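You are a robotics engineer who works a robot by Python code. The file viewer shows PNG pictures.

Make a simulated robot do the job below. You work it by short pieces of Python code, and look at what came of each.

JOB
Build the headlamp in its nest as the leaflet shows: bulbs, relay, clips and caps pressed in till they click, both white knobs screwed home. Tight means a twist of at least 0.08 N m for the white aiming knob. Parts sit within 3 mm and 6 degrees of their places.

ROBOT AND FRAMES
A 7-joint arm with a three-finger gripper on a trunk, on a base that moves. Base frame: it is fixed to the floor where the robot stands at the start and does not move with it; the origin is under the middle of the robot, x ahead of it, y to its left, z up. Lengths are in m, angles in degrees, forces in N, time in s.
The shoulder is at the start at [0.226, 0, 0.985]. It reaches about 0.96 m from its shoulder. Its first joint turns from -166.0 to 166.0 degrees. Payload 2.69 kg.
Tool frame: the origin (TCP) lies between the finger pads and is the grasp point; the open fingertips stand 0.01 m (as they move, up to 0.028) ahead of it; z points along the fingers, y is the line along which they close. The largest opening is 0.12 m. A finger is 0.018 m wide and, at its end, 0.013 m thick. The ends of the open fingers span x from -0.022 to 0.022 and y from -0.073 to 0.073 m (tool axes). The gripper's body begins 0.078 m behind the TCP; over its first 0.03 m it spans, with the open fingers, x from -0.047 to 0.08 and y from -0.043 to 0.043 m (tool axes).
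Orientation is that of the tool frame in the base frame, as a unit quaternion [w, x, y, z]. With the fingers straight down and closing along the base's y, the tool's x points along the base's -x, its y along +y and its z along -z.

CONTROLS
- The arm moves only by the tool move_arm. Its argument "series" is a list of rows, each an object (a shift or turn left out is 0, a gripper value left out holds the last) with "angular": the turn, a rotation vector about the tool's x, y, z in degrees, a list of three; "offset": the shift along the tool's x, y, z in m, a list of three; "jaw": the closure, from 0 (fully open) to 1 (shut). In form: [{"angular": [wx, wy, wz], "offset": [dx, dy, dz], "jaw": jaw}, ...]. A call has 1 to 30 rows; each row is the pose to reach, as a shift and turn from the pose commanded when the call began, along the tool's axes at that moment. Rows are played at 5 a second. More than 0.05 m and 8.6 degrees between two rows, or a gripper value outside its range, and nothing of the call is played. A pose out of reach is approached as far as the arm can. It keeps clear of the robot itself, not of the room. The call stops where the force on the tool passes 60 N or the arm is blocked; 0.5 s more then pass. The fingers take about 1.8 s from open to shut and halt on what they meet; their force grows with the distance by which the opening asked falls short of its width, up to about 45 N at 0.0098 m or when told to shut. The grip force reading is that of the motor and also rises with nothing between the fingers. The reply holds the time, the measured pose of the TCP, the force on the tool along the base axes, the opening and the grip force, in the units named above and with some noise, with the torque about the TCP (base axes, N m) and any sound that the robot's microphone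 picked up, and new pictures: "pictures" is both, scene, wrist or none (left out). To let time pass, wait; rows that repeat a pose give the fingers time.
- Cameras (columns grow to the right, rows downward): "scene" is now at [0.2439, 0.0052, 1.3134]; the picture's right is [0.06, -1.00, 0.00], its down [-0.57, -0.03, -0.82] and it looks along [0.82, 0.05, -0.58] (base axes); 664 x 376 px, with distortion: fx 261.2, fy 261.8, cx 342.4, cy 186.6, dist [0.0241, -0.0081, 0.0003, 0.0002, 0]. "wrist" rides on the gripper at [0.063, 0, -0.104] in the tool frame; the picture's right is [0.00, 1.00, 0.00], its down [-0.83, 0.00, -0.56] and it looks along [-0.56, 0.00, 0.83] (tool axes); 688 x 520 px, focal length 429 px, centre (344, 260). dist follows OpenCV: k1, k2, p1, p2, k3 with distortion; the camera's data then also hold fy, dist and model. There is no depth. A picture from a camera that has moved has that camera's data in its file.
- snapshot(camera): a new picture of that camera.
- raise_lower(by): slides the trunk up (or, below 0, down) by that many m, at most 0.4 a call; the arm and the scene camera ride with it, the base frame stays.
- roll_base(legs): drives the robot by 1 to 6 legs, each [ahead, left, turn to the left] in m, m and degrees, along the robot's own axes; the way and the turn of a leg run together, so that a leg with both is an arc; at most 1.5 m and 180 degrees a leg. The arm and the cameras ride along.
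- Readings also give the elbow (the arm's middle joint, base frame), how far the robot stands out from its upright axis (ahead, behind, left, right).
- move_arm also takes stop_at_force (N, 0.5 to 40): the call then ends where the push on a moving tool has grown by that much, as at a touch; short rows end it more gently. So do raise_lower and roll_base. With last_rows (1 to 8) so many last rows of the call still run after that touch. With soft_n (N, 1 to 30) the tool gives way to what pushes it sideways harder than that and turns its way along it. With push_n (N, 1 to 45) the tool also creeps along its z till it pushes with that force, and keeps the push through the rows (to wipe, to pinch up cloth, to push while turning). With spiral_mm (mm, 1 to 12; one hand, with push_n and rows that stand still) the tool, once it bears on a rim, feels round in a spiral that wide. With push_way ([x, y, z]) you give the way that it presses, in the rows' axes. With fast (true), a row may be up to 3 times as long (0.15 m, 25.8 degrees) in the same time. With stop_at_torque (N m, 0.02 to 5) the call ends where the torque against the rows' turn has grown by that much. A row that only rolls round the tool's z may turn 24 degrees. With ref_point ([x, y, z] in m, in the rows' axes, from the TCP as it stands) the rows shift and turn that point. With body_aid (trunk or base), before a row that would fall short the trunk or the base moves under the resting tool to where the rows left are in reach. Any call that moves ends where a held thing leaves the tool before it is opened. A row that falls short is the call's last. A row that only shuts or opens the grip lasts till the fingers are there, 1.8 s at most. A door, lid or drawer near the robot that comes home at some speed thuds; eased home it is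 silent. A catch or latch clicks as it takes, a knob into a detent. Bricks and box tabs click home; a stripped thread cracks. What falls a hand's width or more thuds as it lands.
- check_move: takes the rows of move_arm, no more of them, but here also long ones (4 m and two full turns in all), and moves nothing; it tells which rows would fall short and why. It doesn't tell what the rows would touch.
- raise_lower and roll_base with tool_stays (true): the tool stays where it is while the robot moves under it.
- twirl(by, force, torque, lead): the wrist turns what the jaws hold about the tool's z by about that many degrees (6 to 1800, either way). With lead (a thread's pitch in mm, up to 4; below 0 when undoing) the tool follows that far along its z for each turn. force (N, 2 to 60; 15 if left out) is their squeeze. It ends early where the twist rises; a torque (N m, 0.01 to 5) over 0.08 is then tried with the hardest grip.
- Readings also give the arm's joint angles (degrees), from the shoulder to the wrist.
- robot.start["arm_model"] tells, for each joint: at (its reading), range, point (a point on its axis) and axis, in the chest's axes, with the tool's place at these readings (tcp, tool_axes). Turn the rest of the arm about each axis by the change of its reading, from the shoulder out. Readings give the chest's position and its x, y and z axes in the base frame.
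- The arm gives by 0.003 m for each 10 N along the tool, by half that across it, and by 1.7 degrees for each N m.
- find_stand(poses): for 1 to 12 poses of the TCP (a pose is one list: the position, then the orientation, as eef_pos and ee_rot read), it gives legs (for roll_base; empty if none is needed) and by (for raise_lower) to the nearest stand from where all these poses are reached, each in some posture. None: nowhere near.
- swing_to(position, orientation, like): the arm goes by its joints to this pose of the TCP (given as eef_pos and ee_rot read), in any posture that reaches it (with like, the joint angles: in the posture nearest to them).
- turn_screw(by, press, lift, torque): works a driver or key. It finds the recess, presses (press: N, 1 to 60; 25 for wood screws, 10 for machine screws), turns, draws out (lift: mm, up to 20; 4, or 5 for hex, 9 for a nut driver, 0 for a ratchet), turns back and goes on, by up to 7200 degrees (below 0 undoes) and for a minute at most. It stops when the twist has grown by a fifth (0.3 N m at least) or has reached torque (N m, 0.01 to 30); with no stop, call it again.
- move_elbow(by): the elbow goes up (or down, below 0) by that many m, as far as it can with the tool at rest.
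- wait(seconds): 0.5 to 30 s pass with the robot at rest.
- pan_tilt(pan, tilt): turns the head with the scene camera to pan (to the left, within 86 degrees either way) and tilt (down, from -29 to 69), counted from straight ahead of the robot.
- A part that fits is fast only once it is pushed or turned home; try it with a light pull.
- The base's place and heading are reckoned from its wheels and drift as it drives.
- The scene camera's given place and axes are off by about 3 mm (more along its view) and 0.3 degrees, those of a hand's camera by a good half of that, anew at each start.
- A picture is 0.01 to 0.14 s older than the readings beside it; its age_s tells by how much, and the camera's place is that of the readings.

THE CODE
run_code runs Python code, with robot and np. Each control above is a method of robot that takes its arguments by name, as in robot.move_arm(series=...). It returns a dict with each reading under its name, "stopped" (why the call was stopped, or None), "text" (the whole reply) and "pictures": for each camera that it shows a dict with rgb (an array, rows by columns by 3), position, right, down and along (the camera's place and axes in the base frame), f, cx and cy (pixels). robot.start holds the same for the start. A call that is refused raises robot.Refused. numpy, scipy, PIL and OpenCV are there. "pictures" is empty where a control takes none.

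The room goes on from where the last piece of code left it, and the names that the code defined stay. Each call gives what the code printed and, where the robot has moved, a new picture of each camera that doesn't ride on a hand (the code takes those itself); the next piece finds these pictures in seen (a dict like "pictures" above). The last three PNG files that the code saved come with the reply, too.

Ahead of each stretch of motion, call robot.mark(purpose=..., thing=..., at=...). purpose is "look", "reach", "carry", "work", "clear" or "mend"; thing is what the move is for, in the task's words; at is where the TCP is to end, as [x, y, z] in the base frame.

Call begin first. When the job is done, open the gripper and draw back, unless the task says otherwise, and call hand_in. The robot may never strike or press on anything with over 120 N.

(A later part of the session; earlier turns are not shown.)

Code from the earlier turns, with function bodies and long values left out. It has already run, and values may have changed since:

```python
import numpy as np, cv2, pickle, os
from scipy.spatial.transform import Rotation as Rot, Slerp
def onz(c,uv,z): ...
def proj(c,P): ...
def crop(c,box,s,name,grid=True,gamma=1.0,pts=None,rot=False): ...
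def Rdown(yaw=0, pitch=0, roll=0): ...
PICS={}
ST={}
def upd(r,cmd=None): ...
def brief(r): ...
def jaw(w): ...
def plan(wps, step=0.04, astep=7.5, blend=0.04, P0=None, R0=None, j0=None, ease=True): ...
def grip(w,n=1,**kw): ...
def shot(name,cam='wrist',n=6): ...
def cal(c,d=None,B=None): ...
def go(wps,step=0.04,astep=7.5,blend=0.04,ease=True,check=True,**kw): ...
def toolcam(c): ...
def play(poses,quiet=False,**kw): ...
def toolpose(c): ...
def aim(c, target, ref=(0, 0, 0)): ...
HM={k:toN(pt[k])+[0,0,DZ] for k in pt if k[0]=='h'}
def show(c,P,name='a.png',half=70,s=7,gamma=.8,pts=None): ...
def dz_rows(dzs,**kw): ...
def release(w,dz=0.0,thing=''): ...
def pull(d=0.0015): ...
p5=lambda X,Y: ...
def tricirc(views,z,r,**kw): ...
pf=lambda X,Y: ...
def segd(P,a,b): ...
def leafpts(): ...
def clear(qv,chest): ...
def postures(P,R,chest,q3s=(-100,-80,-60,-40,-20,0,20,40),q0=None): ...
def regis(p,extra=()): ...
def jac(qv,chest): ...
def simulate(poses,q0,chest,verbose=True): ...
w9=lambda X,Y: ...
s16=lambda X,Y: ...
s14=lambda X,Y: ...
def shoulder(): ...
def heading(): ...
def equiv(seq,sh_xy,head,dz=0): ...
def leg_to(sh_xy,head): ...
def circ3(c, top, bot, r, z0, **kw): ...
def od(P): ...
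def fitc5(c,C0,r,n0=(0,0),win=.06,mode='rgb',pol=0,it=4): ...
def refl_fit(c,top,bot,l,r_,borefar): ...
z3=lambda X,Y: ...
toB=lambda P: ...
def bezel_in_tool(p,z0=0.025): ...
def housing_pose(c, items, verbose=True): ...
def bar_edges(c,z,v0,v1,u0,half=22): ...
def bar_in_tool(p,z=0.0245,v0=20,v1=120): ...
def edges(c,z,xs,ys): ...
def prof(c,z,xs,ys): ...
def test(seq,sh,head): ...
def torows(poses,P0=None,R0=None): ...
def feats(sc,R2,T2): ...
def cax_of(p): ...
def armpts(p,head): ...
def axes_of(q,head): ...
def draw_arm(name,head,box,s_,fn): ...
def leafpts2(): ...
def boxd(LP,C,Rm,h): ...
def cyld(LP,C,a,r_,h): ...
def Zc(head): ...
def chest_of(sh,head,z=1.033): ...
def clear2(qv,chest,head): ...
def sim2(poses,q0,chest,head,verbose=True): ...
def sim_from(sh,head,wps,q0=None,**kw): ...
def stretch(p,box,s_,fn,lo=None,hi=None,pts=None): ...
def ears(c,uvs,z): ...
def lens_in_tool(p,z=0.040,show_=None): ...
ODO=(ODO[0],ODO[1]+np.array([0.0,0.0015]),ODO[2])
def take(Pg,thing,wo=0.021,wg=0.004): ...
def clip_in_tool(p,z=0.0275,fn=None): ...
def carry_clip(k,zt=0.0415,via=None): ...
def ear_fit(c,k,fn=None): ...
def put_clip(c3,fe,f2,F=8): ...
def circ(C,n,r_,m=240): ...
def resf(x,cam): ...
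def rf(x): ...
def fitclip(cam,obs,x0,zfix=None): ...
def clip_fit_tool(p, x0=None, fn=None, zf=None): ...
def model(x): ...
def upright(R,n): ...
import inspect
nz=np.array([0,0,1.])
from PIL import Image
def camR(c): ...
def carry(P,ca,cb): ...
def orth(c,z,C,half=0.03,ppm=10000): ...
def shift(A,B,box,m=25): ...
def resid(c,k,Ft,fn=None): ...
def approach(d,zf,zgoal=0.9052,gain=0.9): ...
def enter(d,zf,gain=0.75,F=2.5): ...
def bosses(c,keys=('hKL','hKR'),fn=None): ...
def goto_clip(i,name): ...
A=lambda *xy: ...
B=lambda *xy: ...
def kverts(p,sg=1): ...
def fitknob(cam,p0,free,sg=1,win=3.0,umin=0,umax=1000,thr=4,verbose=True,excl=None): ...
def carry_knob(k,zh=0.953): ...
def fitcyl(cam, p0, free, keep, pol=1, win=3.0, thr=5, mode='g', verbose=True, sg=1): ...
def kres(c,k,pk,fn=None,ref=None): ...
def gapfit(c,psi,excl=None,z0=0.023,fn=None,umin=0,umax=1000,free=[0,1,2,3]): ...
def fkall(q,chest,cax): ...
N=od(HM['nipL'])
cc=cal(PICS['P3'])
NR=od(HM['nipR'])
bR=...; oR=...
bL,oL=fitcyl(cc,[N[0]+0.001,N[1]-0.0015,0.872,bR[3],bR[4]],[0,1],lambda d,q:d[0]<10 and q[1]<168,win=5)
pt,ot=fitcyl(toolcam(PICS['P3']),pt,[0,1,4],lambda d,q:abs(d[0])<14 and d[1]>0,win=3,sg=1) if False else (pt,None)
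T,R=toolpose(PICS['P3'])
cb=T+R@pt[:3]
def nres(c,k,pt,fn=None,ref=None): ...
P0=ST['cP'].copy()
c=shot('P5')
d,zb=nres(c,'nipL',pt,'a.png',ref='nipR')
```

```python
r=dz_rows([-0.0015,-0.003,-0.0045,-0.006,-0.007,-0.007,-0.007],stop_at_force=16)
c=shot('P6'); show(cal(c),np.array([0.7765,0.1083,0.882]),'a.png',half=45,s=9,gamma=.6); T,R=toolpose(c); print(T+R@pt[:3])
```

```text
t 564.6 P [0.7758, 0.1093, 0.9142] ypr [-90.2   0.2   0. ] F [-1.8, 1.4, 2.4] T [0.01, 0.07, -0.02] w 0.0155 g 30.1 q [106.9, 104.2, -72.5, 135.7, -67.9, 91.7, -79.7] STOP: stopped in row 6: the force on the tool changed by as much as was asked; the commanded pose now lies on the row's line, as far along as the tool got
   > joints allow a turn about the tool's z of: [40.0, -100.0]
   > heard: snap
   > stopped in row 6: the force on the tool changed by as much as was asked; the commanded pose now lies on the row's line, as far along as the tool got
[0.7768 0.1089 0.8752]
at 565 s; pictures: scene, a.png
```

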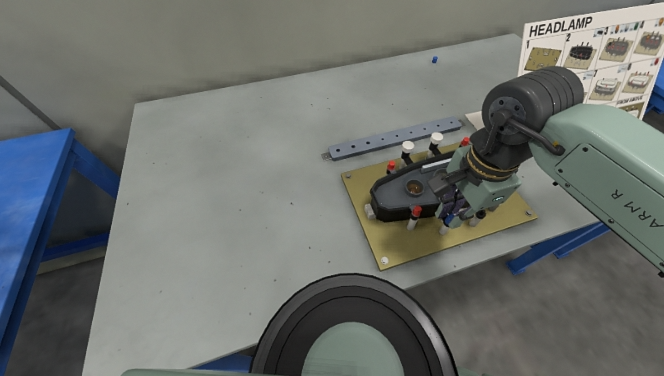

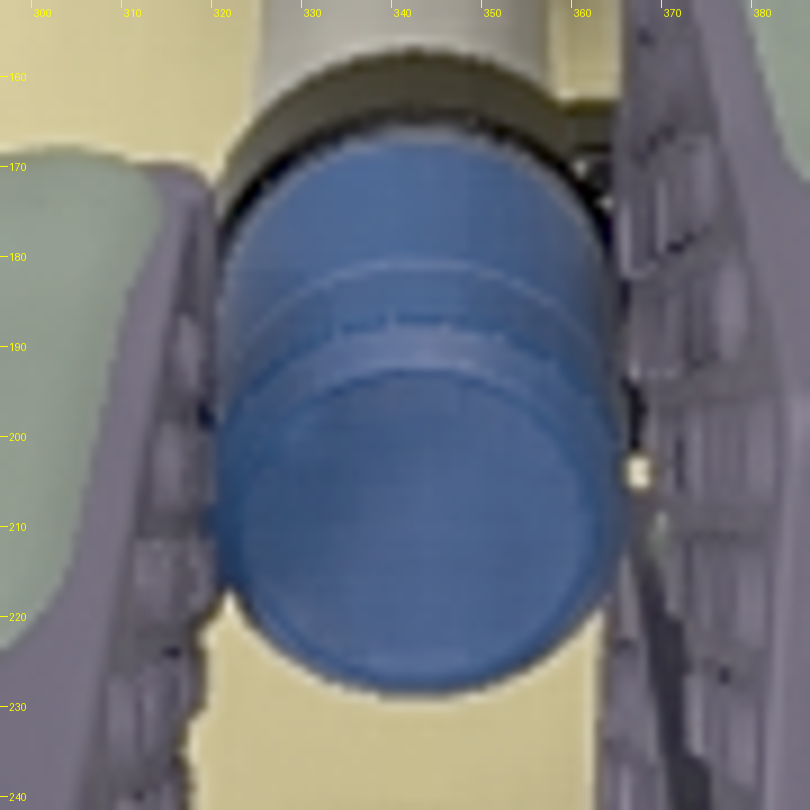

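```python
print(pull(0.0016))
s=shot('S53','scene')
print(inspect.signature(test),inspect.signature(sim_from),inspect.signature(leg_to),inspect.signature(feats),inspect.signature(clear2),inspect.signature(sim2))
print(shoulder(),heading(),ODO)
for nm in ['A1','A2','E2']:
    cc=cal(PICS[nm])
    try: p,o=fitcyl(cc,[1.376,-0.208,0.818,0.0078,0.016],[0,1],lambda d,q:True,win=14,sg=-1)
    except Exception as e: print(nm,e)
print(onz(PICS['S52'],(434.3,58.8),0.827),onz(PICS['S52'],(550,187.7),0.827))
```

```text
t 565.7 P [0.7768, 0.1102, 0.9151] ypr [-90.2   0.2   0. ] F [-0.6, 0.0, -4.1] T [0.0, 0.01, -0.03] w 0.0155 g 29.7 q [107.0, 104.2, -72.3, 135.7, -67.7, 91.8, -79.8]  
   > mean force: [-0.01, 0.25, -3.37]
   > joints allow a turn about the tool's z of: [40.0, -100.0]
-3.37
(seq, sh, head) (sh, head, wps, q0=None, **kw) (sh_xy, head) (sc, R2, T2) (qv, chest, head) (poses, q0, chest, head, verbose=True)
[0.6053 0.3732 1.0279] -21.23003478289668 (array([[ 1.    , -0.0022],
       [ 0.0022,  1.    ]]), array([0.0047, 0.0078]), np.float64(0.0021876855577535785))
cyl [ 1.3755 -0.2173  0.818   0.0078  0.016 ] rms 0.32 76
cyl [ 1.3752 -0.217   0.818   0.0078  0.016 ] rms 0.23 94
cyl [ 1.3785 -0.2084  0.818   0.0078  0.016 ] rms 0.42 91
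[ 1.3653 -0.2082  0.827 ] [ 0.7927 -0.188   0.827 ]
at 566 s; pictures: scene
```

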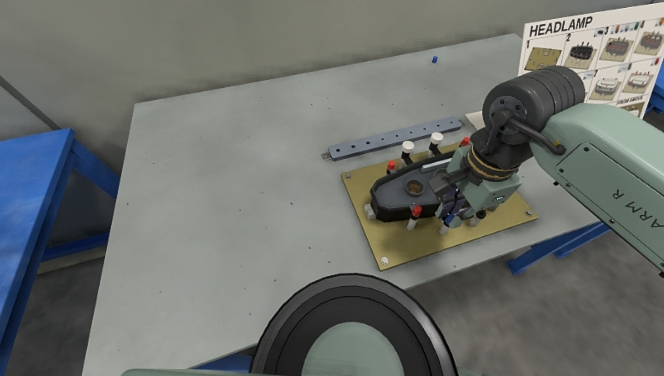

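```python
for nm in ['A1','A2','E2']:
    T,R=toolpose(PICS[nm]); print(nm,T.round(3),R.round(2).tolist())
for nm in ['S10','S11','S12','S13','S28','S29','S30']:
    print(nm,np.round(PICS[nm]['position'],3),np.round(PICS[nm]['along'],2))
print(np.round(PICS['S53']['position'],3),shoulder())
CP2=np.array([1.3795,-0.207])
import io,contextlib
def trial(sh,head,mids,Rg,z0=0.985,Pst=None,verbose=False):
    h0=np.radians(heading()); h1=np.radians(head); dR=Rot.from_rotvec([0,0,h1-h0]).as_matrix()
    s0=shoulder(); s1=np.r_[sh,s0[2]]; P=np.r_[ST['cP'][:2],z0] if Pst is None else Pst
    P1=s1+dR@(P-s0); R1=dR@ST['cR']; chest=s1-0.1*np.array([np.cos(h1),np.sin(h1),0])
    wps=[(np.array(m[:3]),m[3],None) for m in mids]+[(np.r_[CP2,0.92],Rg,None),(np.r_[CP2,0.857],Rg,None)]
    pl=[(P1,R1,None)]+plan(wps,step=0.035,blend=0.04,P0=P1,R0=R1)
    s_=sim2(pl,ST['q'],chest,head)
    if verbose:
        for x,p_ in zip(s_,pl): print(p_[0].round(3),x[0].round(0),round(x[1],3),x[2],x[3].round(3))
    return s_
for sh in [(0.785,0.235),(0.79,0.19),(0.79,0.16),(0.79,0.13)]:
    for head in [0,-21]:
        print(sh,head,'dist',np.linalg.norm(CP2-sh).round(3),'base',(np.array(sh)-0.229*np.array([np.cos(np.radians(head)),np.sin(np.radians(head))])).round(3))
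        try: trial(np.array(sh),head,[(1.15,0.08,0.99,Rdown(-80)),(1.40,0.03,0.97,Rdown(-70)),(1.41,-0.1,0.95,Rdown(-70))],Rdown(-70))
        except Exception as e: print('ERR',e)
```

```text
A1 [ 1.366 -0.142  0.918] [[0.17, 0.99, -0.0], [0.99, -0.17, 0.0], [0.0, -0.0, -1.0]]
A2 [ 1.365 -0.141  0.872] [[0.17, 0.99, -0.01], [0.99, -0.17, 0.0], [-0.0, -0.01, -1.0]]
E2 [ 1.217 -0.122  0.893] [[-0.05, 1.0, -0.0], [1.0, 0.05, 0.0], [0.0, -0.0, -1.0]]
S10 [0.558 0.182 1.334] [ 0.57  0.04 -0.82]
S11 [0.782 0.227 1.334] [ 0.57  0.04 -0.82]
S12 [0.782 0.227 1.334] [ 0.57  0.04 -0.82]
S13 [0.668 0.388 1.333] [ 0.55 -0.18 -0.82]
S28 [0.736 0.351 1.333] [ 0.55 -0.18 -0.82]
S29 [0.737 0.351 1.333] [ 0.55 -0.18 -0.82]
S30 [0.737 0.351 1.333] [ 0.55 -0.18 -0.82]
[0.608 0.375 1.329] [0.6053 0.3732 1.0279]
(0.785, 0.235) 0 dist 0.741 base [0.556 0.235]
end q [-2673.  2802.  5231. -1728.  2547.  1654. -5725.] elbow [1.103 0.067 0.987] min clearance 0.087 elbow at row 9 of 22 end 0.145 min elbow z 0.719
(0.785, 0.235) -21 dist 0.741 base [0.571 0.317]
end q [-703.   30. -545.  465. -373.  536. -255.] elbow [0.902 0.139 0.7  ] min clearance 0.07 elbow at row 23 of 25 end 0.247 min elbow z 0.7
(0.79, 0.19) 0 dist 0.711 base [0.561 0.19 ]
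end q [  49.   98.  -99.   30.  -78.   92. -129.] elbow [ 1.051 -0.056  1.072] min clearance 0.02 elbow at row 21 of 22 end 0.02 min elbow z 1.072
(0.79, 0.19) -21 dist 0.711 base [0.576 0.272]
end q [  28.   99. -103.   30.  -75.   91. -129.] elbow [ 1.051 -0.056  1.075] min clearance 0.02 elbow at row 25 of 26 end 0.02 min elbow z 1.075
(0.79, 0.16) 0 dist 0.694 base [0.561 0.16 ]
end q [  53.   99. -100.   42.  -76.   91. -121.] elbow [ 1.033 -0.102  1.081] min clearance -0.023 elbow at row 22 of 23 end -0.023 min elbow z 1.081
(0.79, 0.16) -21 dist 0.694 base [0.576 0.242]
end q [  31.  101. -103.   42.  -73.   89. -122.] elbow [ 1.034 -0.101  1.087] min clearance -0.021 elbow at row 25 of 26 end -0.021 min elbow z 1.087
(0.79, 0.13) 0 dist 0.679 base [0.561 0.13 ]
end q [  55.  101. -100.   50.  -75.   89. -115.] elbow [ 1.024 -0.139  1.089] min clearance -0.051 elbow at row 23 of 24 end -0.051 min elbow z 1.089
(0.79, 0.13) -21 dist 0.679 base [0.576 0.212]
end q [  33.  102. -104.   50.  -72.   87. -116.] elbow [ 1.025 -0.136  1.097] min clearance -0.043 elbow at row 26 of 27 end -0.043 min elbow z 1.097
at 566 s; pictures: none, as the robot has not moved
```

```python
cc=cal(PICS['P1']); print('table edge',onz(cc,(60,0),0.818).round(3),onz(cc,(168,335),0.818).round(3)); print('leg',onz(PICS['S53'],(512,272),0.0).round(3))
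def tiltR(yaw,th,rad):
    return Rot.from_rotvec(np.radians(th)*np.array([rad[1],-rad[0],0])).as_matrix()@Rdown(yaw)
h=heading(); hv=np.array([np.cos(np.radians(h)),np.sin(np.radians(h)),0]); s0=shoulder()
for sh,th in [((0.776,0.205),7),((0.776,0.205),8),((0.776,0.22),9),((0.776,0.22),10),((0.776,0.19),6)]:
    sh=np.array(sh); rad=(CP2-sh)/np.linalg.norm(CP2-sh); yaw=-90+np.degrees(np.arctan2(rad[1],rad[0])); Rg=tiltR(yaw,th,rad); D=np.r_[sh-s0[:2],0]
    Pg=np.r_[CP2-rad*0.030*np.sin(np.radians(th)),0.857]; Pp=Pg-D+[0,0,0.045]-np.r_[rad*0.045*np.tan(np.radians(th)),0]
    P=ST['cP']; wps=[(P+[0,0,0.035],None,None),(P+[0.04,0,0.06],Rdown(-93),None),(np.array([1.03,0.04,0.975]),tiltR(-115,th*.6,rad),None),(Pp,Rg,None)]
    pl=plan(wps,step=0.04,blend=0.03)
    print(sh,th,'wrist dist',(np.linalg.norm(Pg[:2]-sh)-0.235*np.sin(np.radians(th))).round(3),'pre',Pp.round(3))
    s1=sim2(pl,ST['q'],ST['chest'],h)
    s2=sim2([(Pp+D,Rg,None),((Pp+D+Pg)/2,Rg,None),(Pg,Rg,None)],s1[-1][0],ST['chest']+D,h)
```

```text
table edge [ 0.705 -0.138  0.818] [ 0.707 -0.297  0.818]
leg [ 0.737 -0.558  0.   ]
[0.776 0.205] 7 wrist dist 0.698 pre [ 1.201 -0.034  0.902]
end q [  33.  103. -100.   40.  -77.   87.  -71.] elbow [0.84  0.108 1.102] min clearance 0.117 grip at row 9 of 14 end 0.123 min elbow z 1.102
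end q [  33.   99. -101.   40.  -78.   84.  -71.] elbow [ 1.014 -0.062  1.08 ] min clearance -0.001 elbow at row 2 of 3 end -0.001 min elbow z 1.08
[0.776 0.205] 8 wrist dist 0.694 pre [ 1.2   -0.033  0.902]
end q [ 35. 103. -99.  43. -77.  86. -69.] elbow [0.832 0.102 1.104] min clearance 0.118 grip at row 9 of 14 end 0.122 min elbow z 1.104
end q [  34.  100. -101.   43.  -79.   83.  -69.] elbow [ 1.007 -0.068  1.081] min clearance -0.008 elbow at row 2 of 3 end -0.008 min elbow z 1.081
[0.776 0.22 ] 9 wrist dist 0.698 pre [ 1.199 -0.047  0.902]
end q [ 35. 103. -99.  41. -78.  85. -70.] elbow [0.832 0.101 1.102] min clearance 0.112 fore at row 12 of 14 end 0.112 min elbow z 1.102
end q [  34.   99. -100.   40.  -79.   82.  -70.] elbow [ 1.008 -0.052  1.079] min clearance 0.003 elbow at row 2 of 3 end 0.003 min elbow z 1.079
[0.776 0.22 ] 10 wrist dist 0.693 pre [ 1.198 -0.046  0.902]
end q [ 36. 103. -99.  44. -78.  84. -68.] elbow [0.824 0.095 1.104] min clearance 0.112 fore at row 13 of 14 end 0.112 min elbow z 1.104
end q [  35.   99. -100.   43.  -80.   81.  -69.] elbow [ 1.002 -0.058  1.081] min clearance -0.003 elbow at row 2 of 3 end -0.003 min elbow z 1.081
[0.776 0.19 ] 6 wrist dist 0.695 pre [ 1.202 -0.019  0.902]
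end q [  33.  103. -100.   42.  -76.   88.  -70.] elbow [0.84  0.109 1.104] min clearance 0.122 grip at row 8 of 14 end 0.132 min elbow z 1.104
end q [  33.  100. -101.   42.  -78.   84.  -70.] elbow [ 1.013 -0.078  1.082] min clearance -0.012 elbow at row 2 of 3 end -0.012 min elbow z 1.082
at 566 s; pictures: none, as the robot has not moved
```

```python
def cand(sh,th,hov=0.045):
    sh=np.array(sh); rad=(CP2-sh)/np.linalg.norm(CP2-sh); yaw=-90+np.degrees(np.arctan2(rad[1],rad[0])); Rg=tiltR(yaw,th,rad); D=np.r_[sh-s0[:2],0]
    Pg=np.r_[CP2-rad*0.030*np.sin(np.radians(th)),0.857]; Pp=Pg-D+[0,0,hov]-np.r_[rad*hov*np.tan(np.radians(th)),0]
    P=ST['cP']; wps=[(P+[0,0,0.035],None,None),(P+[0.04,0,0.06],Rdown(-93),None),(np.array([1.02,0.02,0.975]),tiltR(-115,th*.6,rad),None),(Pp,Rg,None)]
    pl=plan(wps,step=0.04,blend=0.03)
    print(sh,th,'wrist dist',(np.linalg.norm(Pg[:2]-sh)-0.235*np.sin(np.radians(th))).round(3),'pre',Pp.round(3))
    s1=sim2(pl,ST['q'],ST['chest'],h)
    s2=sim2([(Pp+D,Rg,None),((Pp+D+Pg)/2,Rg,None),(Pg,Rg,None)],s1[-1][0],ST['chest']+D,h)
    return dict(rad=rad,yaw=yaw,Rg=Rg,D=D,Pg=Pg,Pp=Pp,wps=wps,pl=pl)
for sh,th in [((0.776,0.235),7),((0.776,0.24),8),((0.776,0.25),9),((0.776,0.26),10),((0.776,0.22),5)]: cand(sh,th)
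```

```text
[0.776 0.235] 7 wrist dist 0.716 pre [ 1.201 -0.063  0.902]
end q [  27.  101. -100.   25.  -78.   89.  -78.] elbow [0.866 0.13  1.091] min clearance 0.094 grip at row 9 of 14 end 0.109 min elbow z 1.091
end q [  27.   97. -101.   25.  -79.   86.  -78.] elbow [ 1.039 -0.01   1.068] min clearance 0.041 elbow at row 1 of 3 end 0.042 min elbow z 1.068
[0.776 0.24 ] 8 wrist dist 0.714 pre [ 1.2   -0.068  0.902]
end q [  29.  101. -100.   28.  -78.   88.  -76.] elbow [0.858 0.122 1.092] min clearance 0.092 grip at row 9 of 14 end 0.104 min elbow z 1.092
end q [  29.   98. -100.   27.  -79.   84.  -77.] elbow [ 1.034 -0.011  1.069] min clearance 0.037 elbow at row 1 of 3 end 0.039 min elbow z 1.069
[0.776 0.25 ] 9 wrist dist 0.716 pre [ 1.199 -0.077  0.902]
end q [ 30. 101. -99.  27. -79.  87. -77.] elbow [0.856 0.121 1.091] min clearance 0.089 grip at row 10 of 15 end 0.097 min elbow z 1.091
end q [  28.   97. -100.   25.  -80.   84.  -78.] elbow [1.035 0.    1.067] min clearance 0.042 elbow at row 1 of 3 end 0.045 min elbow z 1.067
[0.776 0.26 ] 10 wrist dist 0.717 pre [ 1.198 -0.086  0.902]
end q [ 30. 101. -99.  27. -79.  86. -77.] elbow [0.855 0.119 1.09 ] min clearance 0.086 grip at row 10 of 15 end 0.091 min elbow z 1.09
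end q [  28.   97. -100.   23.  -80.   83.  -79.] elbow [1.037 0.012 1.066] min clearance 0.047 elbow at row 1 of 3 end 0.052 min elbow z 1.066
[0.776 0.22 ] 5 wrist dist 0.716 pre [ 1.203 -0.05   0.902]
end q [  25.  101. -100.   22.  -77.   91.  -79.] elbow [0.876 0.142 1.089] min clearance 0.097 grip at row 8 of 14 end 0.121 min elbow z 1.089
end q [  26.   98. -101.   24.  -78.   88.  -78.] elbow [ 1.045 -0.019  1.068] min clearance 0.04 elbow at row 2 of 3 end 0.04 min elbow z 1.068
at 566 s; pictures: none, as the robot has not moved
```

```python
CD=cand((0.776,0.224),5.5)
chk=robot.check_move(series=torows(CD['pl']+[(CD['Pg']-CD['D']+np.r_[CD['rad']*0.008,0],CD['Rg'],None)]))['text']; print(chk)
if 'every row' in chk:
    release(0.022,thing='blue cap')
    robot.mark(purpose='reach',thing='blue cap',at=[float(x) for x in CD['Pg']])
    wps=CD['wps']; wps=[wps[0],(wps[1][0],wps[1][1],jaw(0.026)),(wps[2][0],wps[2][1],jaw(0.03)),wps[3]]
    r=go(wps,step=0.04,blend=0.03); print(r['elbow'])
    c=shot('P7'); Image.fromarray(c['rgb']).save('b.png')
```

```text
[0.776 0.224] 5.5 wrist dist 0.716 pre [ 1.203 -0.054  0.902]
end q [  25.  101. -100.   22.  -77.   91.  -79.] elbow [0.874 0.139 1.089] min clearance 0.097 grip at row 9 of 14 end 0.118 min elbow z 1.089
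end q [  26.   97. -101.   24.  -78.   87.  -78.] elbow [ 1.044 -0.016  1.068] min clearance 0.041 elbow at row 2 of 3 end 0.041 min elbow z 1.068
every row is in reach
t 566.3 P [0.7762, 0.1085, 0.9166] ypr [-90.2   0.2   0. ] F [-0.6, -0.5, -1.4] T [-0.04, -0.01, -0.03] w 0.0217 g 0.0 q [107.0, 104.3, -72.2, 135.6, -67.6, 91.9, -79.8]  
   > mean force: [0.18, -0.15, -1.68]
   > joints allow a turn about the tool's z of: [40.0, -100.0]
t 569.7 P [1.202, -0.0544, 0.9057] ypr [-125.8    0.1    5.7] F [-0.4, 0.6, 0.4] T [-0.02, -0.01, 0.03] w 0.0296 g 0.0 q [26.3, 100.5, -96.7, 24.1, -81.0, 91.2, -77.7]  
   > joints allow a turn about the tool's z of: [260.0, -90.0]
[0.8694, 0.134, 1.0914]
at 570 s; pictures: scene, b.png
```

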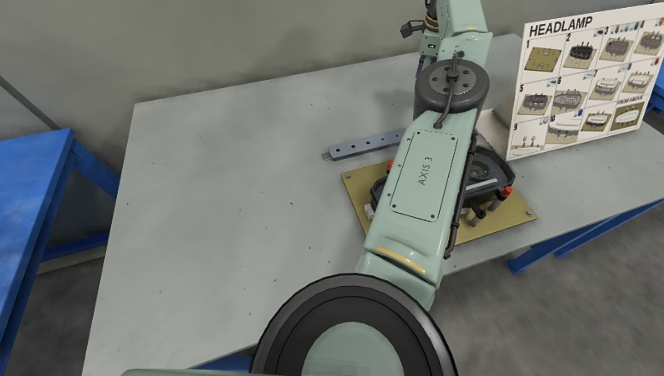

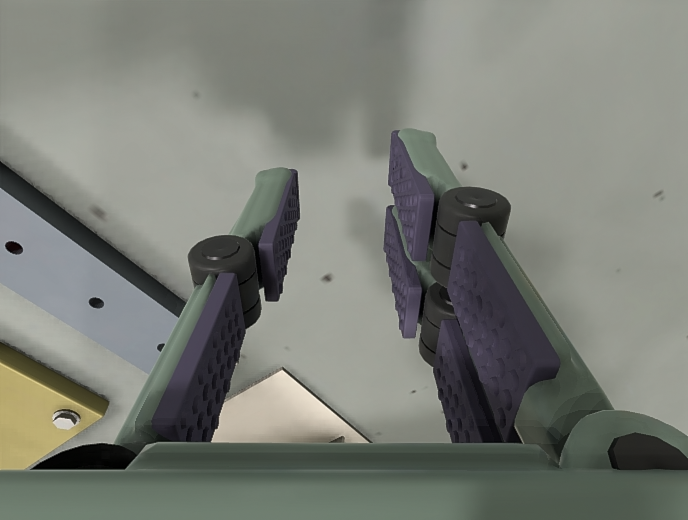

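```python
leg=leg_to((0.776,0.224),heading()); print(leg, CD['D'])
L=np.array(leg,float).ravel()
r=robot.roll_base(legs=[[float(L[0]),float(L[1]),0.0]]); upd(r); print(r['text']); print(shoulder(),ST['cP'])
c=shot('P8'); Image.fromarray(c['rgb']).save('b.png')
```

```text
[0.2138951742447115, -0.07533291578307554, 0.3646244800633234] [ 0.1707 -0.1492  0.    ]
t: 575.9
eef_pos: [1.3504, -0.1737, 0.9053]
ee_rot: [0.047, 0.888, 0.457, 0.021]
force: [-0.2, -0.5, -0.3]
ft_torque: [-0.03, -0.02, -0.03]
gripper_width: 0.0296
grasp_force: 0.0
joint angles: [26.5, 100.5, -96.6, 24.6, -81.1, 91.1, -77.4]
elbow: [1.0162, 0.0087, 1.0876]
trunk travel left (down, up): [-0.605, 0.008]
robot x, y, heading: [0.5398, 0.3283, -20.8]
stands out: [0.976, 0.306, 0.306, 0.306]
chest position: [0.6575, 0.2845, 1.028]
chest axes: [[0.9336, -0.3584, 0.0], [0.3584, 0.9336, 0.0], [0.0, 0.0, 1.0]]
head pan, tilt: [3.4, 55.0]
stops so far: 1
stopped in leg 1: the robot was blocked (the scanner: something stands in the base's way); the commanded pose is now the measured one
[0.7509 0.2487 1.028 ] [ 1.3504 -0.1737  0.9053]
at 576 s; pictures: scene, b.png
```

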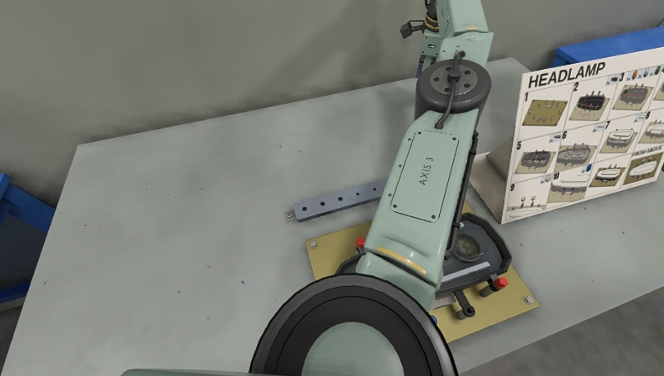

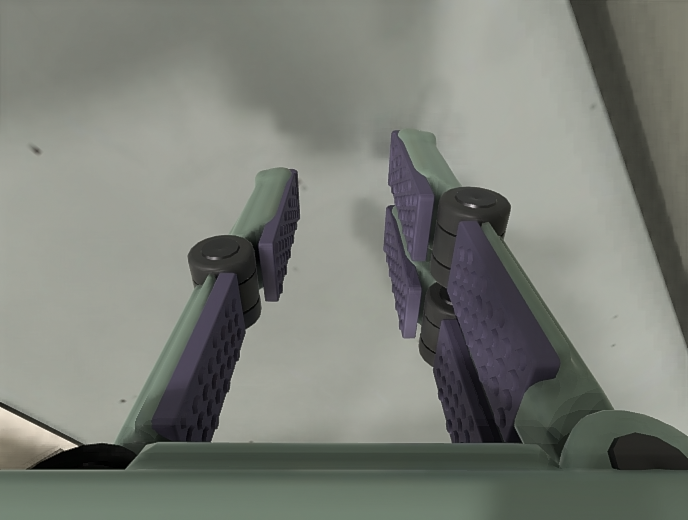

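```python
cc=cal(PICS['P8'])
for uv in [(570,0),(686,350)]: print('table far edge',onz(cc,uv,0.818).round(3))
crop(PICS['P8'],(350,150,470,290),6,'a.png',pts=proj(cc,circ(np.r_[CP2,0.834],nz,0.0078,24)))
s=shot('S54','scene')
# wall: base line of wall in two scene views
print('edge scene',onz(s,(78,145),0.818).round(3),onz(s,(400,88),0.818).round(3))
s1=shoulder(); rad=(CP2-s1[:2]); print(np.linalg.norm(rad)); rad/=np.linalg.norm(rad)
yaw2=-180+np.degrees(np.arctan2(rad[1],rad[0])); R2=tiltR(yaw2,12,rad); print(yaw2,R2.round(3))
Pg2=np.r_[CP2,0.831]-0.0275*R2[:,2]; Ph2=Pg2+[0,0,0.034]
pl=plan([(Ph2+[0,0,0.006],R2,jaw(0.03)),(Ph2,R2,None)],step=0.03,astep=8.2,blend=0.004)
s_=sim2(pl+[(Pg2,R2,None)],ST['q'],ST['chest'],heading())
for x,p_ in zip(s_,pl): print(p_[0].round(3),x[0].round(0),round(x[1],3),x[2],x[3].round(3))
print(robot.check_move(series=torows(pl+[(Pg2+np.r_[rad*0.006,0],R2,None)]))['text'])
print('camera far corner',(Pg2+R2@[0.11,0,-0.11]).round(3))
Image.fromarray(PICS['E2']['rgb']).save('b.png'); Image.fromarray(PICS['S12']['rgb']).save('c.png')
```

```text
table far edge [ 1.464 -0.187  0.818]
table far edge [ 1.466 -0.448  0.818]
edge scene [1.434 0.769 0.818] [ 1.408 -0.149  0.818]
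0.7764111573129278
-215.93589831409963 [[ 0.792 -0.587  0.168]
 [-0.574 -0.81  -0.122]
 [ 0.208 -0.    -0.978]]
end q [1275.  264.  183. 2518.   -3.  -82. 1261.] elbow [1.036 0.037 1.1  ] min clearance -0.004 elbow at row 10 of 14 end 0.088 min elbow z 1.074
[ 1.352 -0.175  0.905] [ 26. 101. -97.  24. -81.  91. -73.] 0.049 elbow [1.017 0.011 1.09 ]
[ 1.354 -0.178  0.904] [ 26. 100. -97.  23. -81.  90. -67.] 0.051 elbow [1.02  0.014 1.088]
[ 1.356 -0.18   0.904] [ 25. 100. -97.  21. -81.  90. -60.] 0.052 elbow [1.023 0.018 1.087]
[ 1.358 -0.183  0.903] [ 24. 100. -97.  19. -81.  90. -54.] 0.055 elbow [1.026 0.021 1.086]
[ 1.36  -0.185  0.902] [ 23. 100. -97.  17. -81.  89. -47.] 0.058 elbow [1.03  0.025 1.084]
[ 1.362 -0.188  0.902] [ 22.  99. -97.  14. -81.  89. -41.] 0.063 elbow [1.035 0.032 1.082]
[ 1.364 -0.19   0.901] [ 21.  99. -97.  13. -81.  88. -34.] 0.064 elbow [1.038 0.035 1.081]
[ 1.366 -0.193  0.901] [ 22.  99. -97.  14. -81.  87. -26.] 0.062 elbow [1.035 0.031 1.081]
[ 1.368 -0.195  0.9  ] [ 15.  98. -98.  -0. -81.  88. -25.] 0.091 elbow [1.061 0.068 1.074]
[ 1.37  -0.198  0.899] [ 33. 101. -97.  35. -80.  85.   0.] 0.021 elbow [ 0.99  -0.016  1.09 ]
[ 1.372 -0.201  0.899] [ 43. 102. -97.  55. -80.  82.  18.] -0.004 elbow [ 0.939 -0.052  1.099]
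[ 1.374 -0.203  0.898] [ 17.  98. -99.   4. -81.  86.   0.] 0.083 elbow [1.054 0.057 1.074]
[ 1.375 -0.204  0.892] [1242.  196.  219. 2428.   46. -121. 1267.] 0.398 upper [0.819 0.222 1.382]
would fall short: row 10, 11, 12, 13, 14 (row 10: the arm is stretched; short by 0.005 m and 8.0 degrees; no clear posture reaches the last pose from here; it does with the base 0.1 m ahead and 0.0 to the left; it does with the tool turned by [-9.0, -12.0, 0.0] degrees about the base axes; with body_aid the robot looks for a place from which the rows are in reach)
camera far corner [ 1.443 -0.253  0.988]
at 576 s; pictures: scene, a.png, b.png, c.png
```

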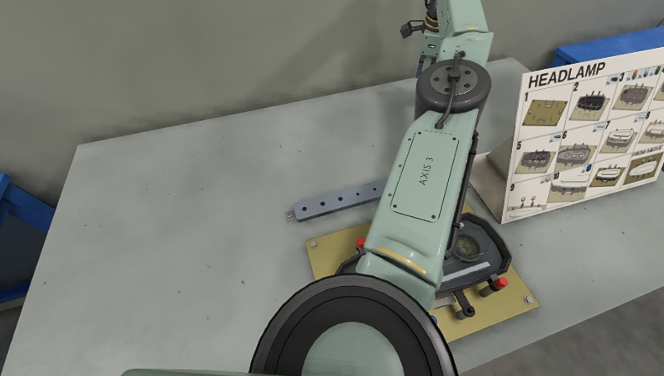

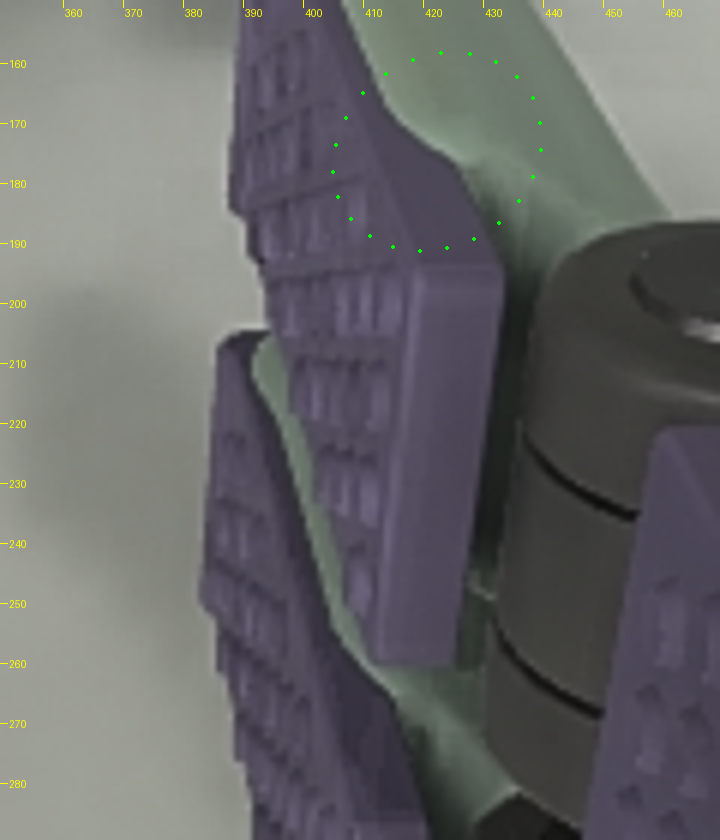

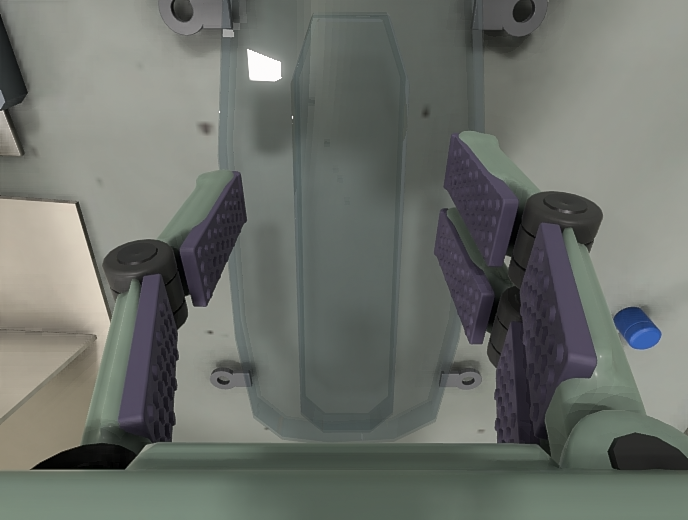

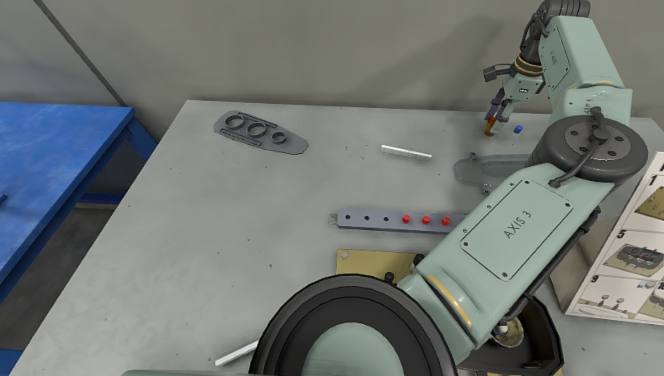

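```python
def leanR(yaw,th):
    R0=Rdown(yaw); v=-R0[:,0]; return Rot.from_rotvec(np.radians(th)*np.array([v[1],-v[0],0])).as_matrix()@R0
for yaw,th in [(-42,14),(-42,15),(-42,16)]:
    R2=leanR(yaw,th); Pg2=np.r_[CP2,0.831]-0.0275*R2[:,2]; Ph2=Pg2-0.033*R2[:,2]
    pl=plan([(Ph2+[-0.003,0.002,0.005],R2,jaw(0.03)),(Ph2,R2,None)],step=0.03,astep=8.2,blend=0.003)
    print(yaw,th,len(pl),Ph2.round(3),Pg2.round(3))
    s_=sim2(pl+[(Pg2,R2,None)],ST['q'],ST['chest'],heading()); print([round(x[0][3]) for x in s_])
    for e in [0,0.006]:
        print(e,robot.check_move(series=torows(pl+[(Pg2+np.r_[rad*e,0],R2,None)]))['text'][:150])
```

```text
-42 14 12 [ 1.369 -0.197  0.89 ] [ 1.375 -0.203  0.858]
end q [  28.   97.  -97.   28.  -86.   79. -159.] elbow [ 1.01  -0.001  1.065] min clearance 0.026 elbow at row 10 of 13 end 0.036 min elbow z 1.065
[25, 26, 27, 28, 29, 30, 31, 32, 33, 34, 35, 33, 28]
0 every row is in reach
0.006 every row is in reach
-42 15 12 [ 1.368 -0.197  0.889] [ 1.374 -0.202  0.858]
end q [  31.   97.  -97.   32.  -86.   78. -157.] elbow [ 1.001 -0.01   1.066] min clearance 0.02 elbow at row 10 of 13 end 0.028 min elbow z 1.066
[26, 27, 28, 29, 31, 32, 34, 35, 36, 37, 38, 37, 32]
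0 every row is in reach
0.006 every row is in reach
-42 16 12 [ 1.367 -0.196  0.889] [ 1.374 -0.202  0.857]
end q [  32.   97.  -97.   36.  -87.   77. -155.] elbow [ 0.993 -0.017  1.068] min clearance 0.015 elbow at row 10 of 13 end 0.021 min elbow z 1.068
[26, 27, 29, 31, 33, 34, 36, 38, 39, 40, 42, 40, 36]
0 every row is in reach
0.006 every row is in reach
at 576 s; pictures: scene
```

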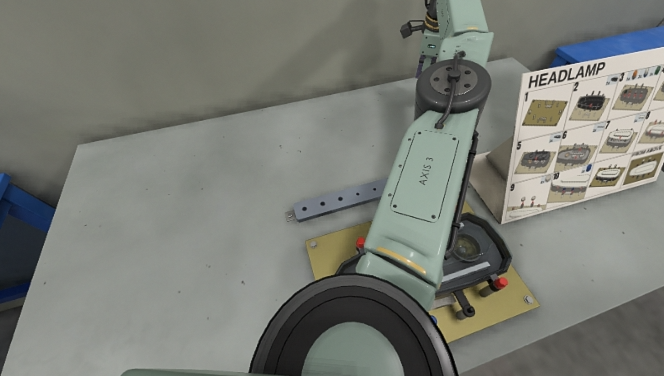

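```python
R2=leanR(-42,13); Pg2=np.r_[CP2,0.831]-0.0275*R2[:,2]; Ph2=Pg2-0.033*R2[:,2]+np.r_[rad*0.002,0]
pl=plan([(Ph2+[-0.002,0.0015,0.003],R2,jaw(0.03)),(Ph2,R2,None)],step=0.03,astep=8.2,blend=0.002)
s_=sim2(pl+[(Pg2,R2,None)],ST['q'],ST['chest'],heading()); print([round(x[0][3]) for x in s_])
chk=robot.check_move(series=torows(pl+[(Pg2+np.r_[rad*0.004,0],R2,None)]))['text']; print(chk)
if 'every row' in chk:
    robot.mark(purpose='reach',thing='blue cap',at=[float(x) for x in Pg2])
    r=play(pl+[pl[-1]]); print(r['elbow'])
    c=shot('P9'); cc=cal(c); Image.fromarray(c['rgb']).save('b.png')
    pc,oc=fitcyl(cc,[CP2[0],CP2[1],0.818,0.0079,0.016],[0,1],lambda d,q:True,win=16,sg=-1)
    pc,oc=fitcyl(cc,pc,[0,1,3,4],lambda d,q:True,win=4,sg=-1); print(toolpose(c)[0])
    show(cc,np.r_[pc[:2],0.828],'a.png',half=55,s=8,pts=oc)
```

```text
end q [  26.   96.  -97.   22.  -85.   81. -162.] elbow [1.023 0.012 1.062] min clearance 0.039 elbow at row 10 of 13 end 0.048 min elbow z 1.062
[25, 25, 25, 25, 25, 26, 26, 27, 27, 28, 28, 25, 22]
every row is in reach
t 578.7 P [1.3705, -0.1998, 0.8895] ypr [-42.1  12.7   0.2] F [0.6, -0.2, 0.1] T [0.02, -0.02, 0.01] w 0.0296 g 0.1 q [26.3, 98.7, -96.2, 23.5, -84.7, 83.3, -161.8]  
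   > joints allow a turn about the tool's z of: [330.0, -10.0]
   > stops so far: 1
[1.0225, 0.0121, 1.0788]
cyl [ 1.3796 -0.2074  0.818   0.0079  0.016 ] rms 0.29 102
cyl [ 1.3796 -0.2074  0.818   0.0079  0.016 ] rms 0.15 101
[ 1.3705 -0.1993  0.8886]
at 579 s; pictures: scene, b.png, a.png
```

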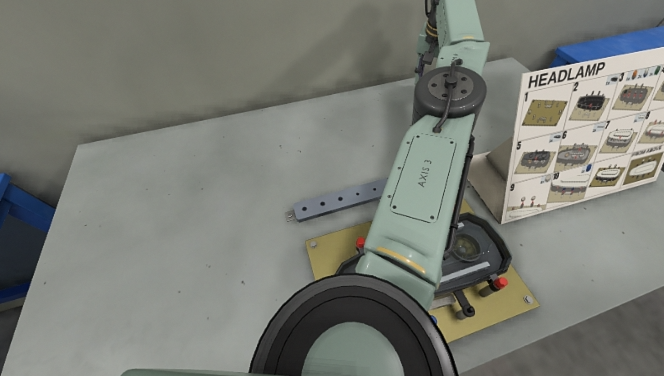

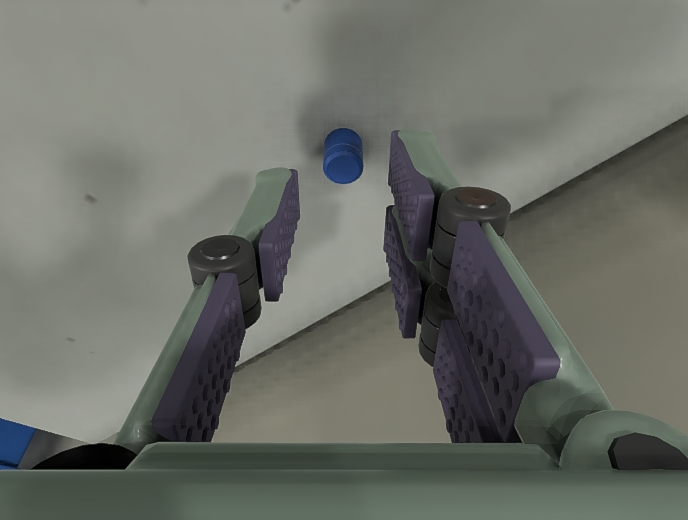

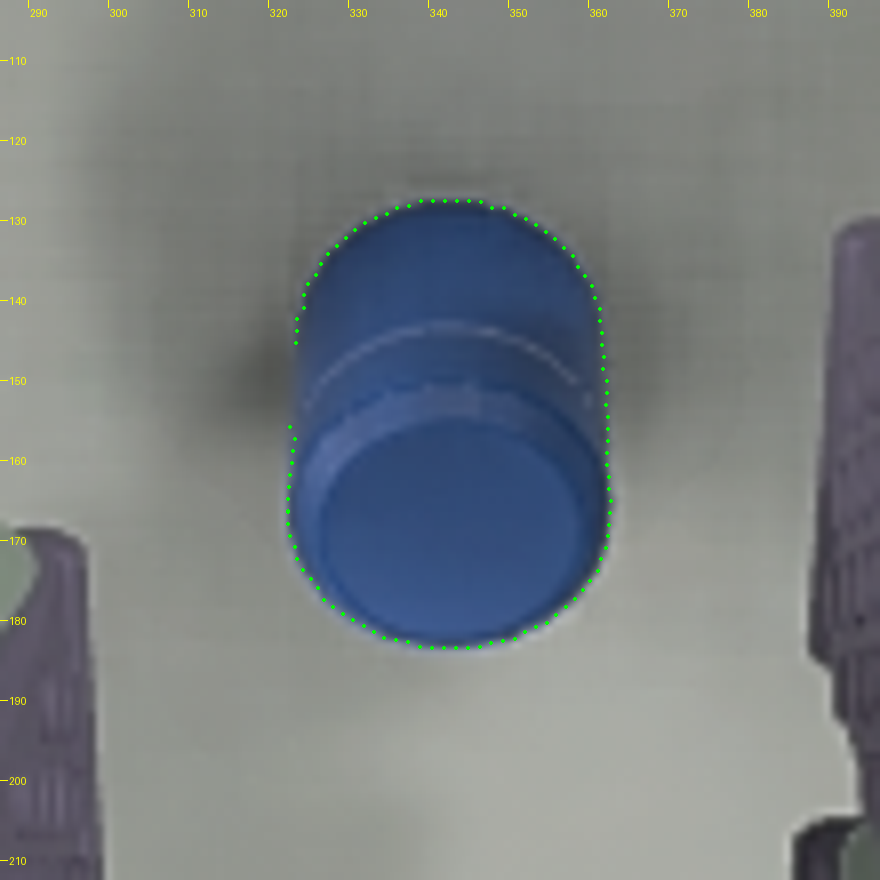

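```python
Pg=aim(c,np.r_[pc[:2],0.831],(0.0005,0.0004,0.027)); print(Pg,ST['cP'])
zt_=ST['cR'][:,2]
r=play([(Pg-zt_*s_,ST['cR'],jaw(w_)) for s_,w_ in [(0.024,0.028),(0.014,0.026),(0.007,0.025),(0.002,0.025),(0,0.025),(0,0.025)]])
c=shot('P10'); cc=cal(c)
pc2,oc=fitcyl(cc,pc,[0,1,3,4],lambda d,q:True,win=6,sg=-1); T,R=toolpose(c); print(T,'grip point in tool',R.T@(np.r_[pc2[:2],0.831]-T),'bottom',R.T@(pc2[:3]-T),'axis',R.T@nz)
gp=R.T@(np.r_[pc2[:2],0.831]-T)
if abs(gp[0])<0.003 and abs(gp[1])<0.003 and 0.024<gp[2]<0.0295:
    r=grip(0.0065)
    c=shot('P11'); show(toolcam(c),gp,'b.png',half=55,s=8)
show(cc,np.r_[pc[:2],0.828],'a.png',half=55,s=8,pts=oc)
```

```text
[ 1.3758 -0.2038  0.8588] [ 1.371  -0.1991  0.8899]
t 580.2 P [1.3762, -0.2041, 0.8564] ypr [-42.1  12.7   0.2] F [-0.4, 1.1, 0.7] T [0.0, -0.03, -0.01] w 0.0247 g 0.1 q [22.4, 95.6, -96.6, 15.7, -85.1, 81.3, -165.7]  
   > joints allow a turn about the tool's z of: [340.0, -10.0]
   > stops so far: 1
cyl [ 1.3797 -0.2053  0.818   0.0076  0.0164] rms 0.29 113
[ 1.3767 -0.2027  0.8557] grip point in tool [ 0.0015 -0.0001  0.025 ] bottom [ 0.0043 -0.0001  0.0377] axis [-0.218   0.0027 -0.9761]
t 581.1 P [1.3762, -0.2041, 0.8563] ypr [-42.1  12.7   0.2] F [-0.3, 0.8, 0.5] T [0.02, -0.02, 0.03] w 0.0152 g 36.4 q [22.4, 95.6, -96.6, 15.7, -85.1, 81.2, -165.7]  
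   > mean force: [-0.21, 0.03, 0.09]
   > joints allow a turn about the tool's z of: [340.0, -10.0]
   > stops so far: 1
at 581 s; pictures: scene, b.png, a.png
```

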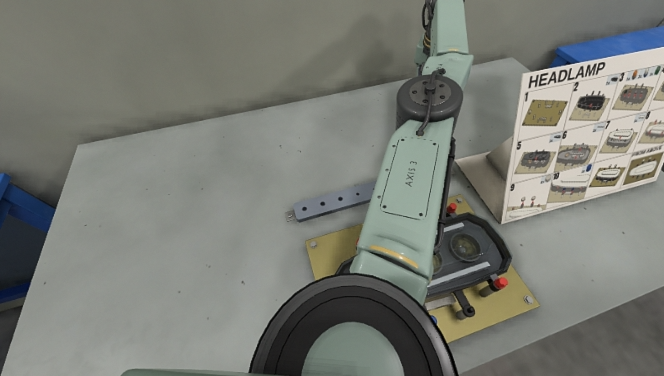

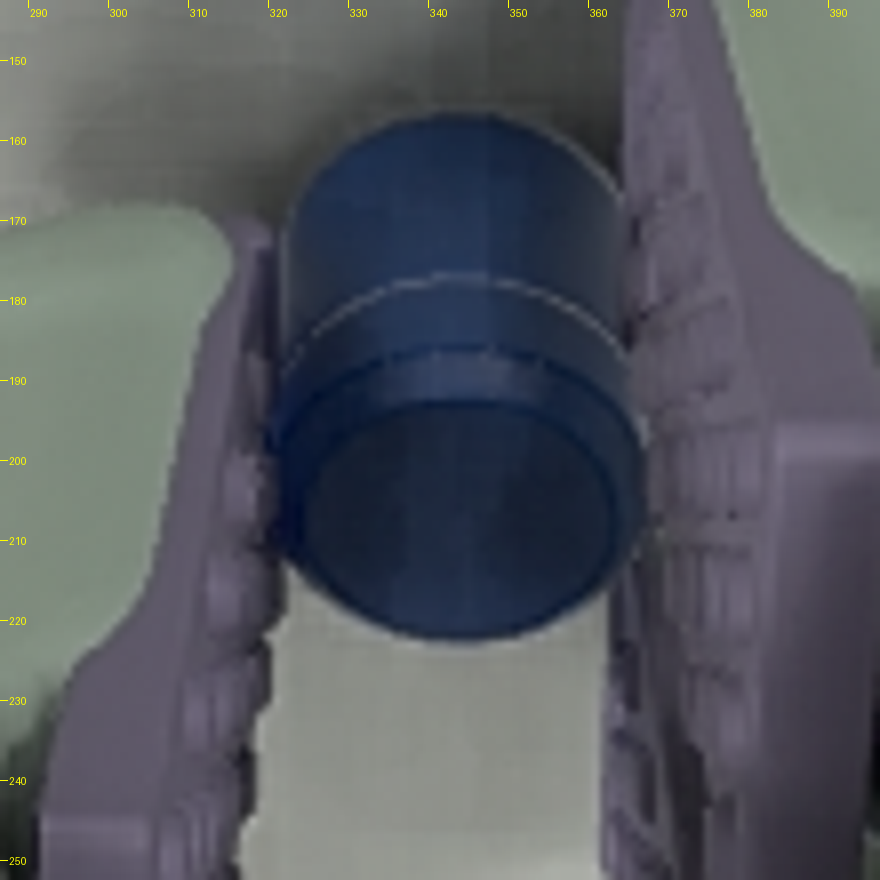

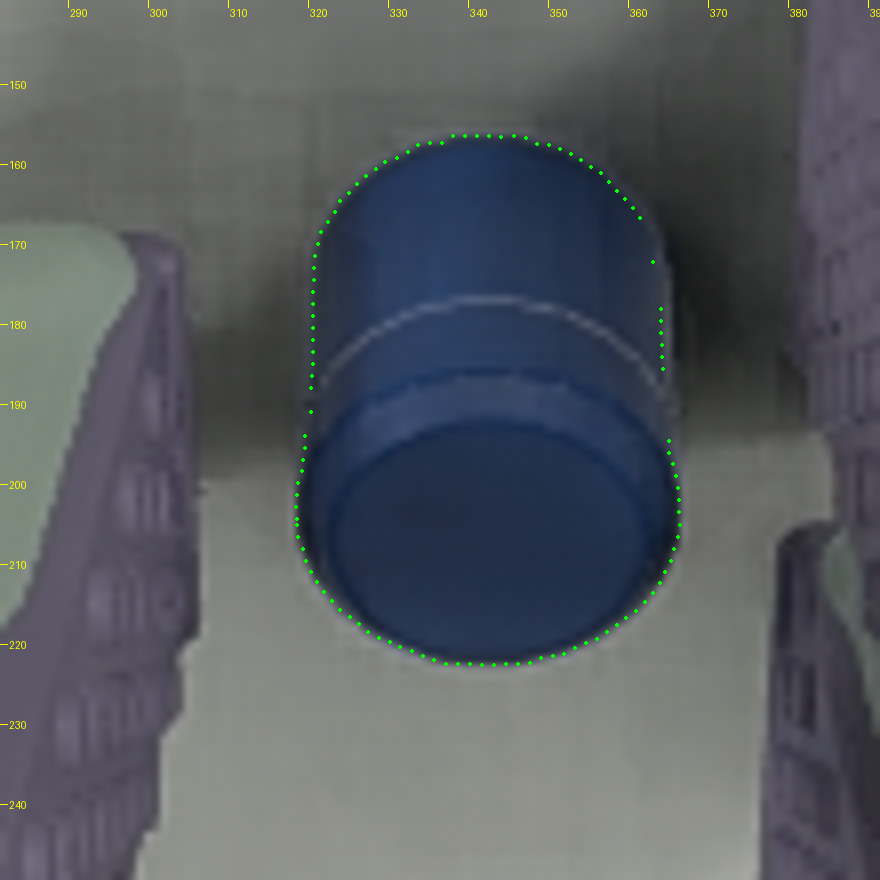

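```python
N=od(HM['nipR']); P=ST['cP'].copy(); zt_=ST['cR'][:,2]
robot.mark(purpose='carry',thing='blue cap',at=[float(N[0]),float(N[1]),0.912])
r=play([(P+np.array(o)-zt_*s_,ST['cR'],None) for s_,o in [(0.004,(0,0,0.001)),(0.016,(0,0,0.002)),(0.032,(0,0,0.002)),(0.045,(0,0,0.002))]]); print(r['elbow'])
if r['gripper_width']>0.014:
    L=np.array(leg_to((0.612,0.368),heading()),float).ravel(); print(L)
    r=robot.roll_base(legs=[[float(L[0]),float(L[1]),0.0]]); cR_=ST['cR'].copy(); upd(r); brief(r); print(r['elbow'],shoulder(),heading())
    c=shot('P12'); show(toolcam(c),gp,'b.png',half=55,s=8)
    s=shot('S55','scene')
```

```text
t 582.4 P [1.3681, -0.1975, 0.9028] ypr [-42.   12.9   0.1] F [0.2, 0.2, -0.1] T [0.04, -0.01, 0.0] w 0.0152 g 36.1 q [27.8, 100.0, -95.8, 26.5, -84.6, 84.2, -160.4]  
   > joints allow a turn about the tool's z of: [330.0, -10.0]
   > stops so far: 1
[1.0103, 0.0068, 1.0858]
[-0.1752  0.0632 -0.2013]
t 584.3 P [1.2321, -0.0728, 0.9031] ypr [-41.9  13.    0.1] F [0.8, 0.3, 0.1] T [0.0, 0.03, 0.01] w 0.0152 g 36.1 q [27.7, 100.0, -95.8, 26.4, -84.6, 84.2, -160.4]  
   > stops so far: 1
[0.8758, 0.1298, 1.0889] [0.6127 0.3737 1.0272] -20.836355672164075
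at 584 s; pictures: scene, b.png
```

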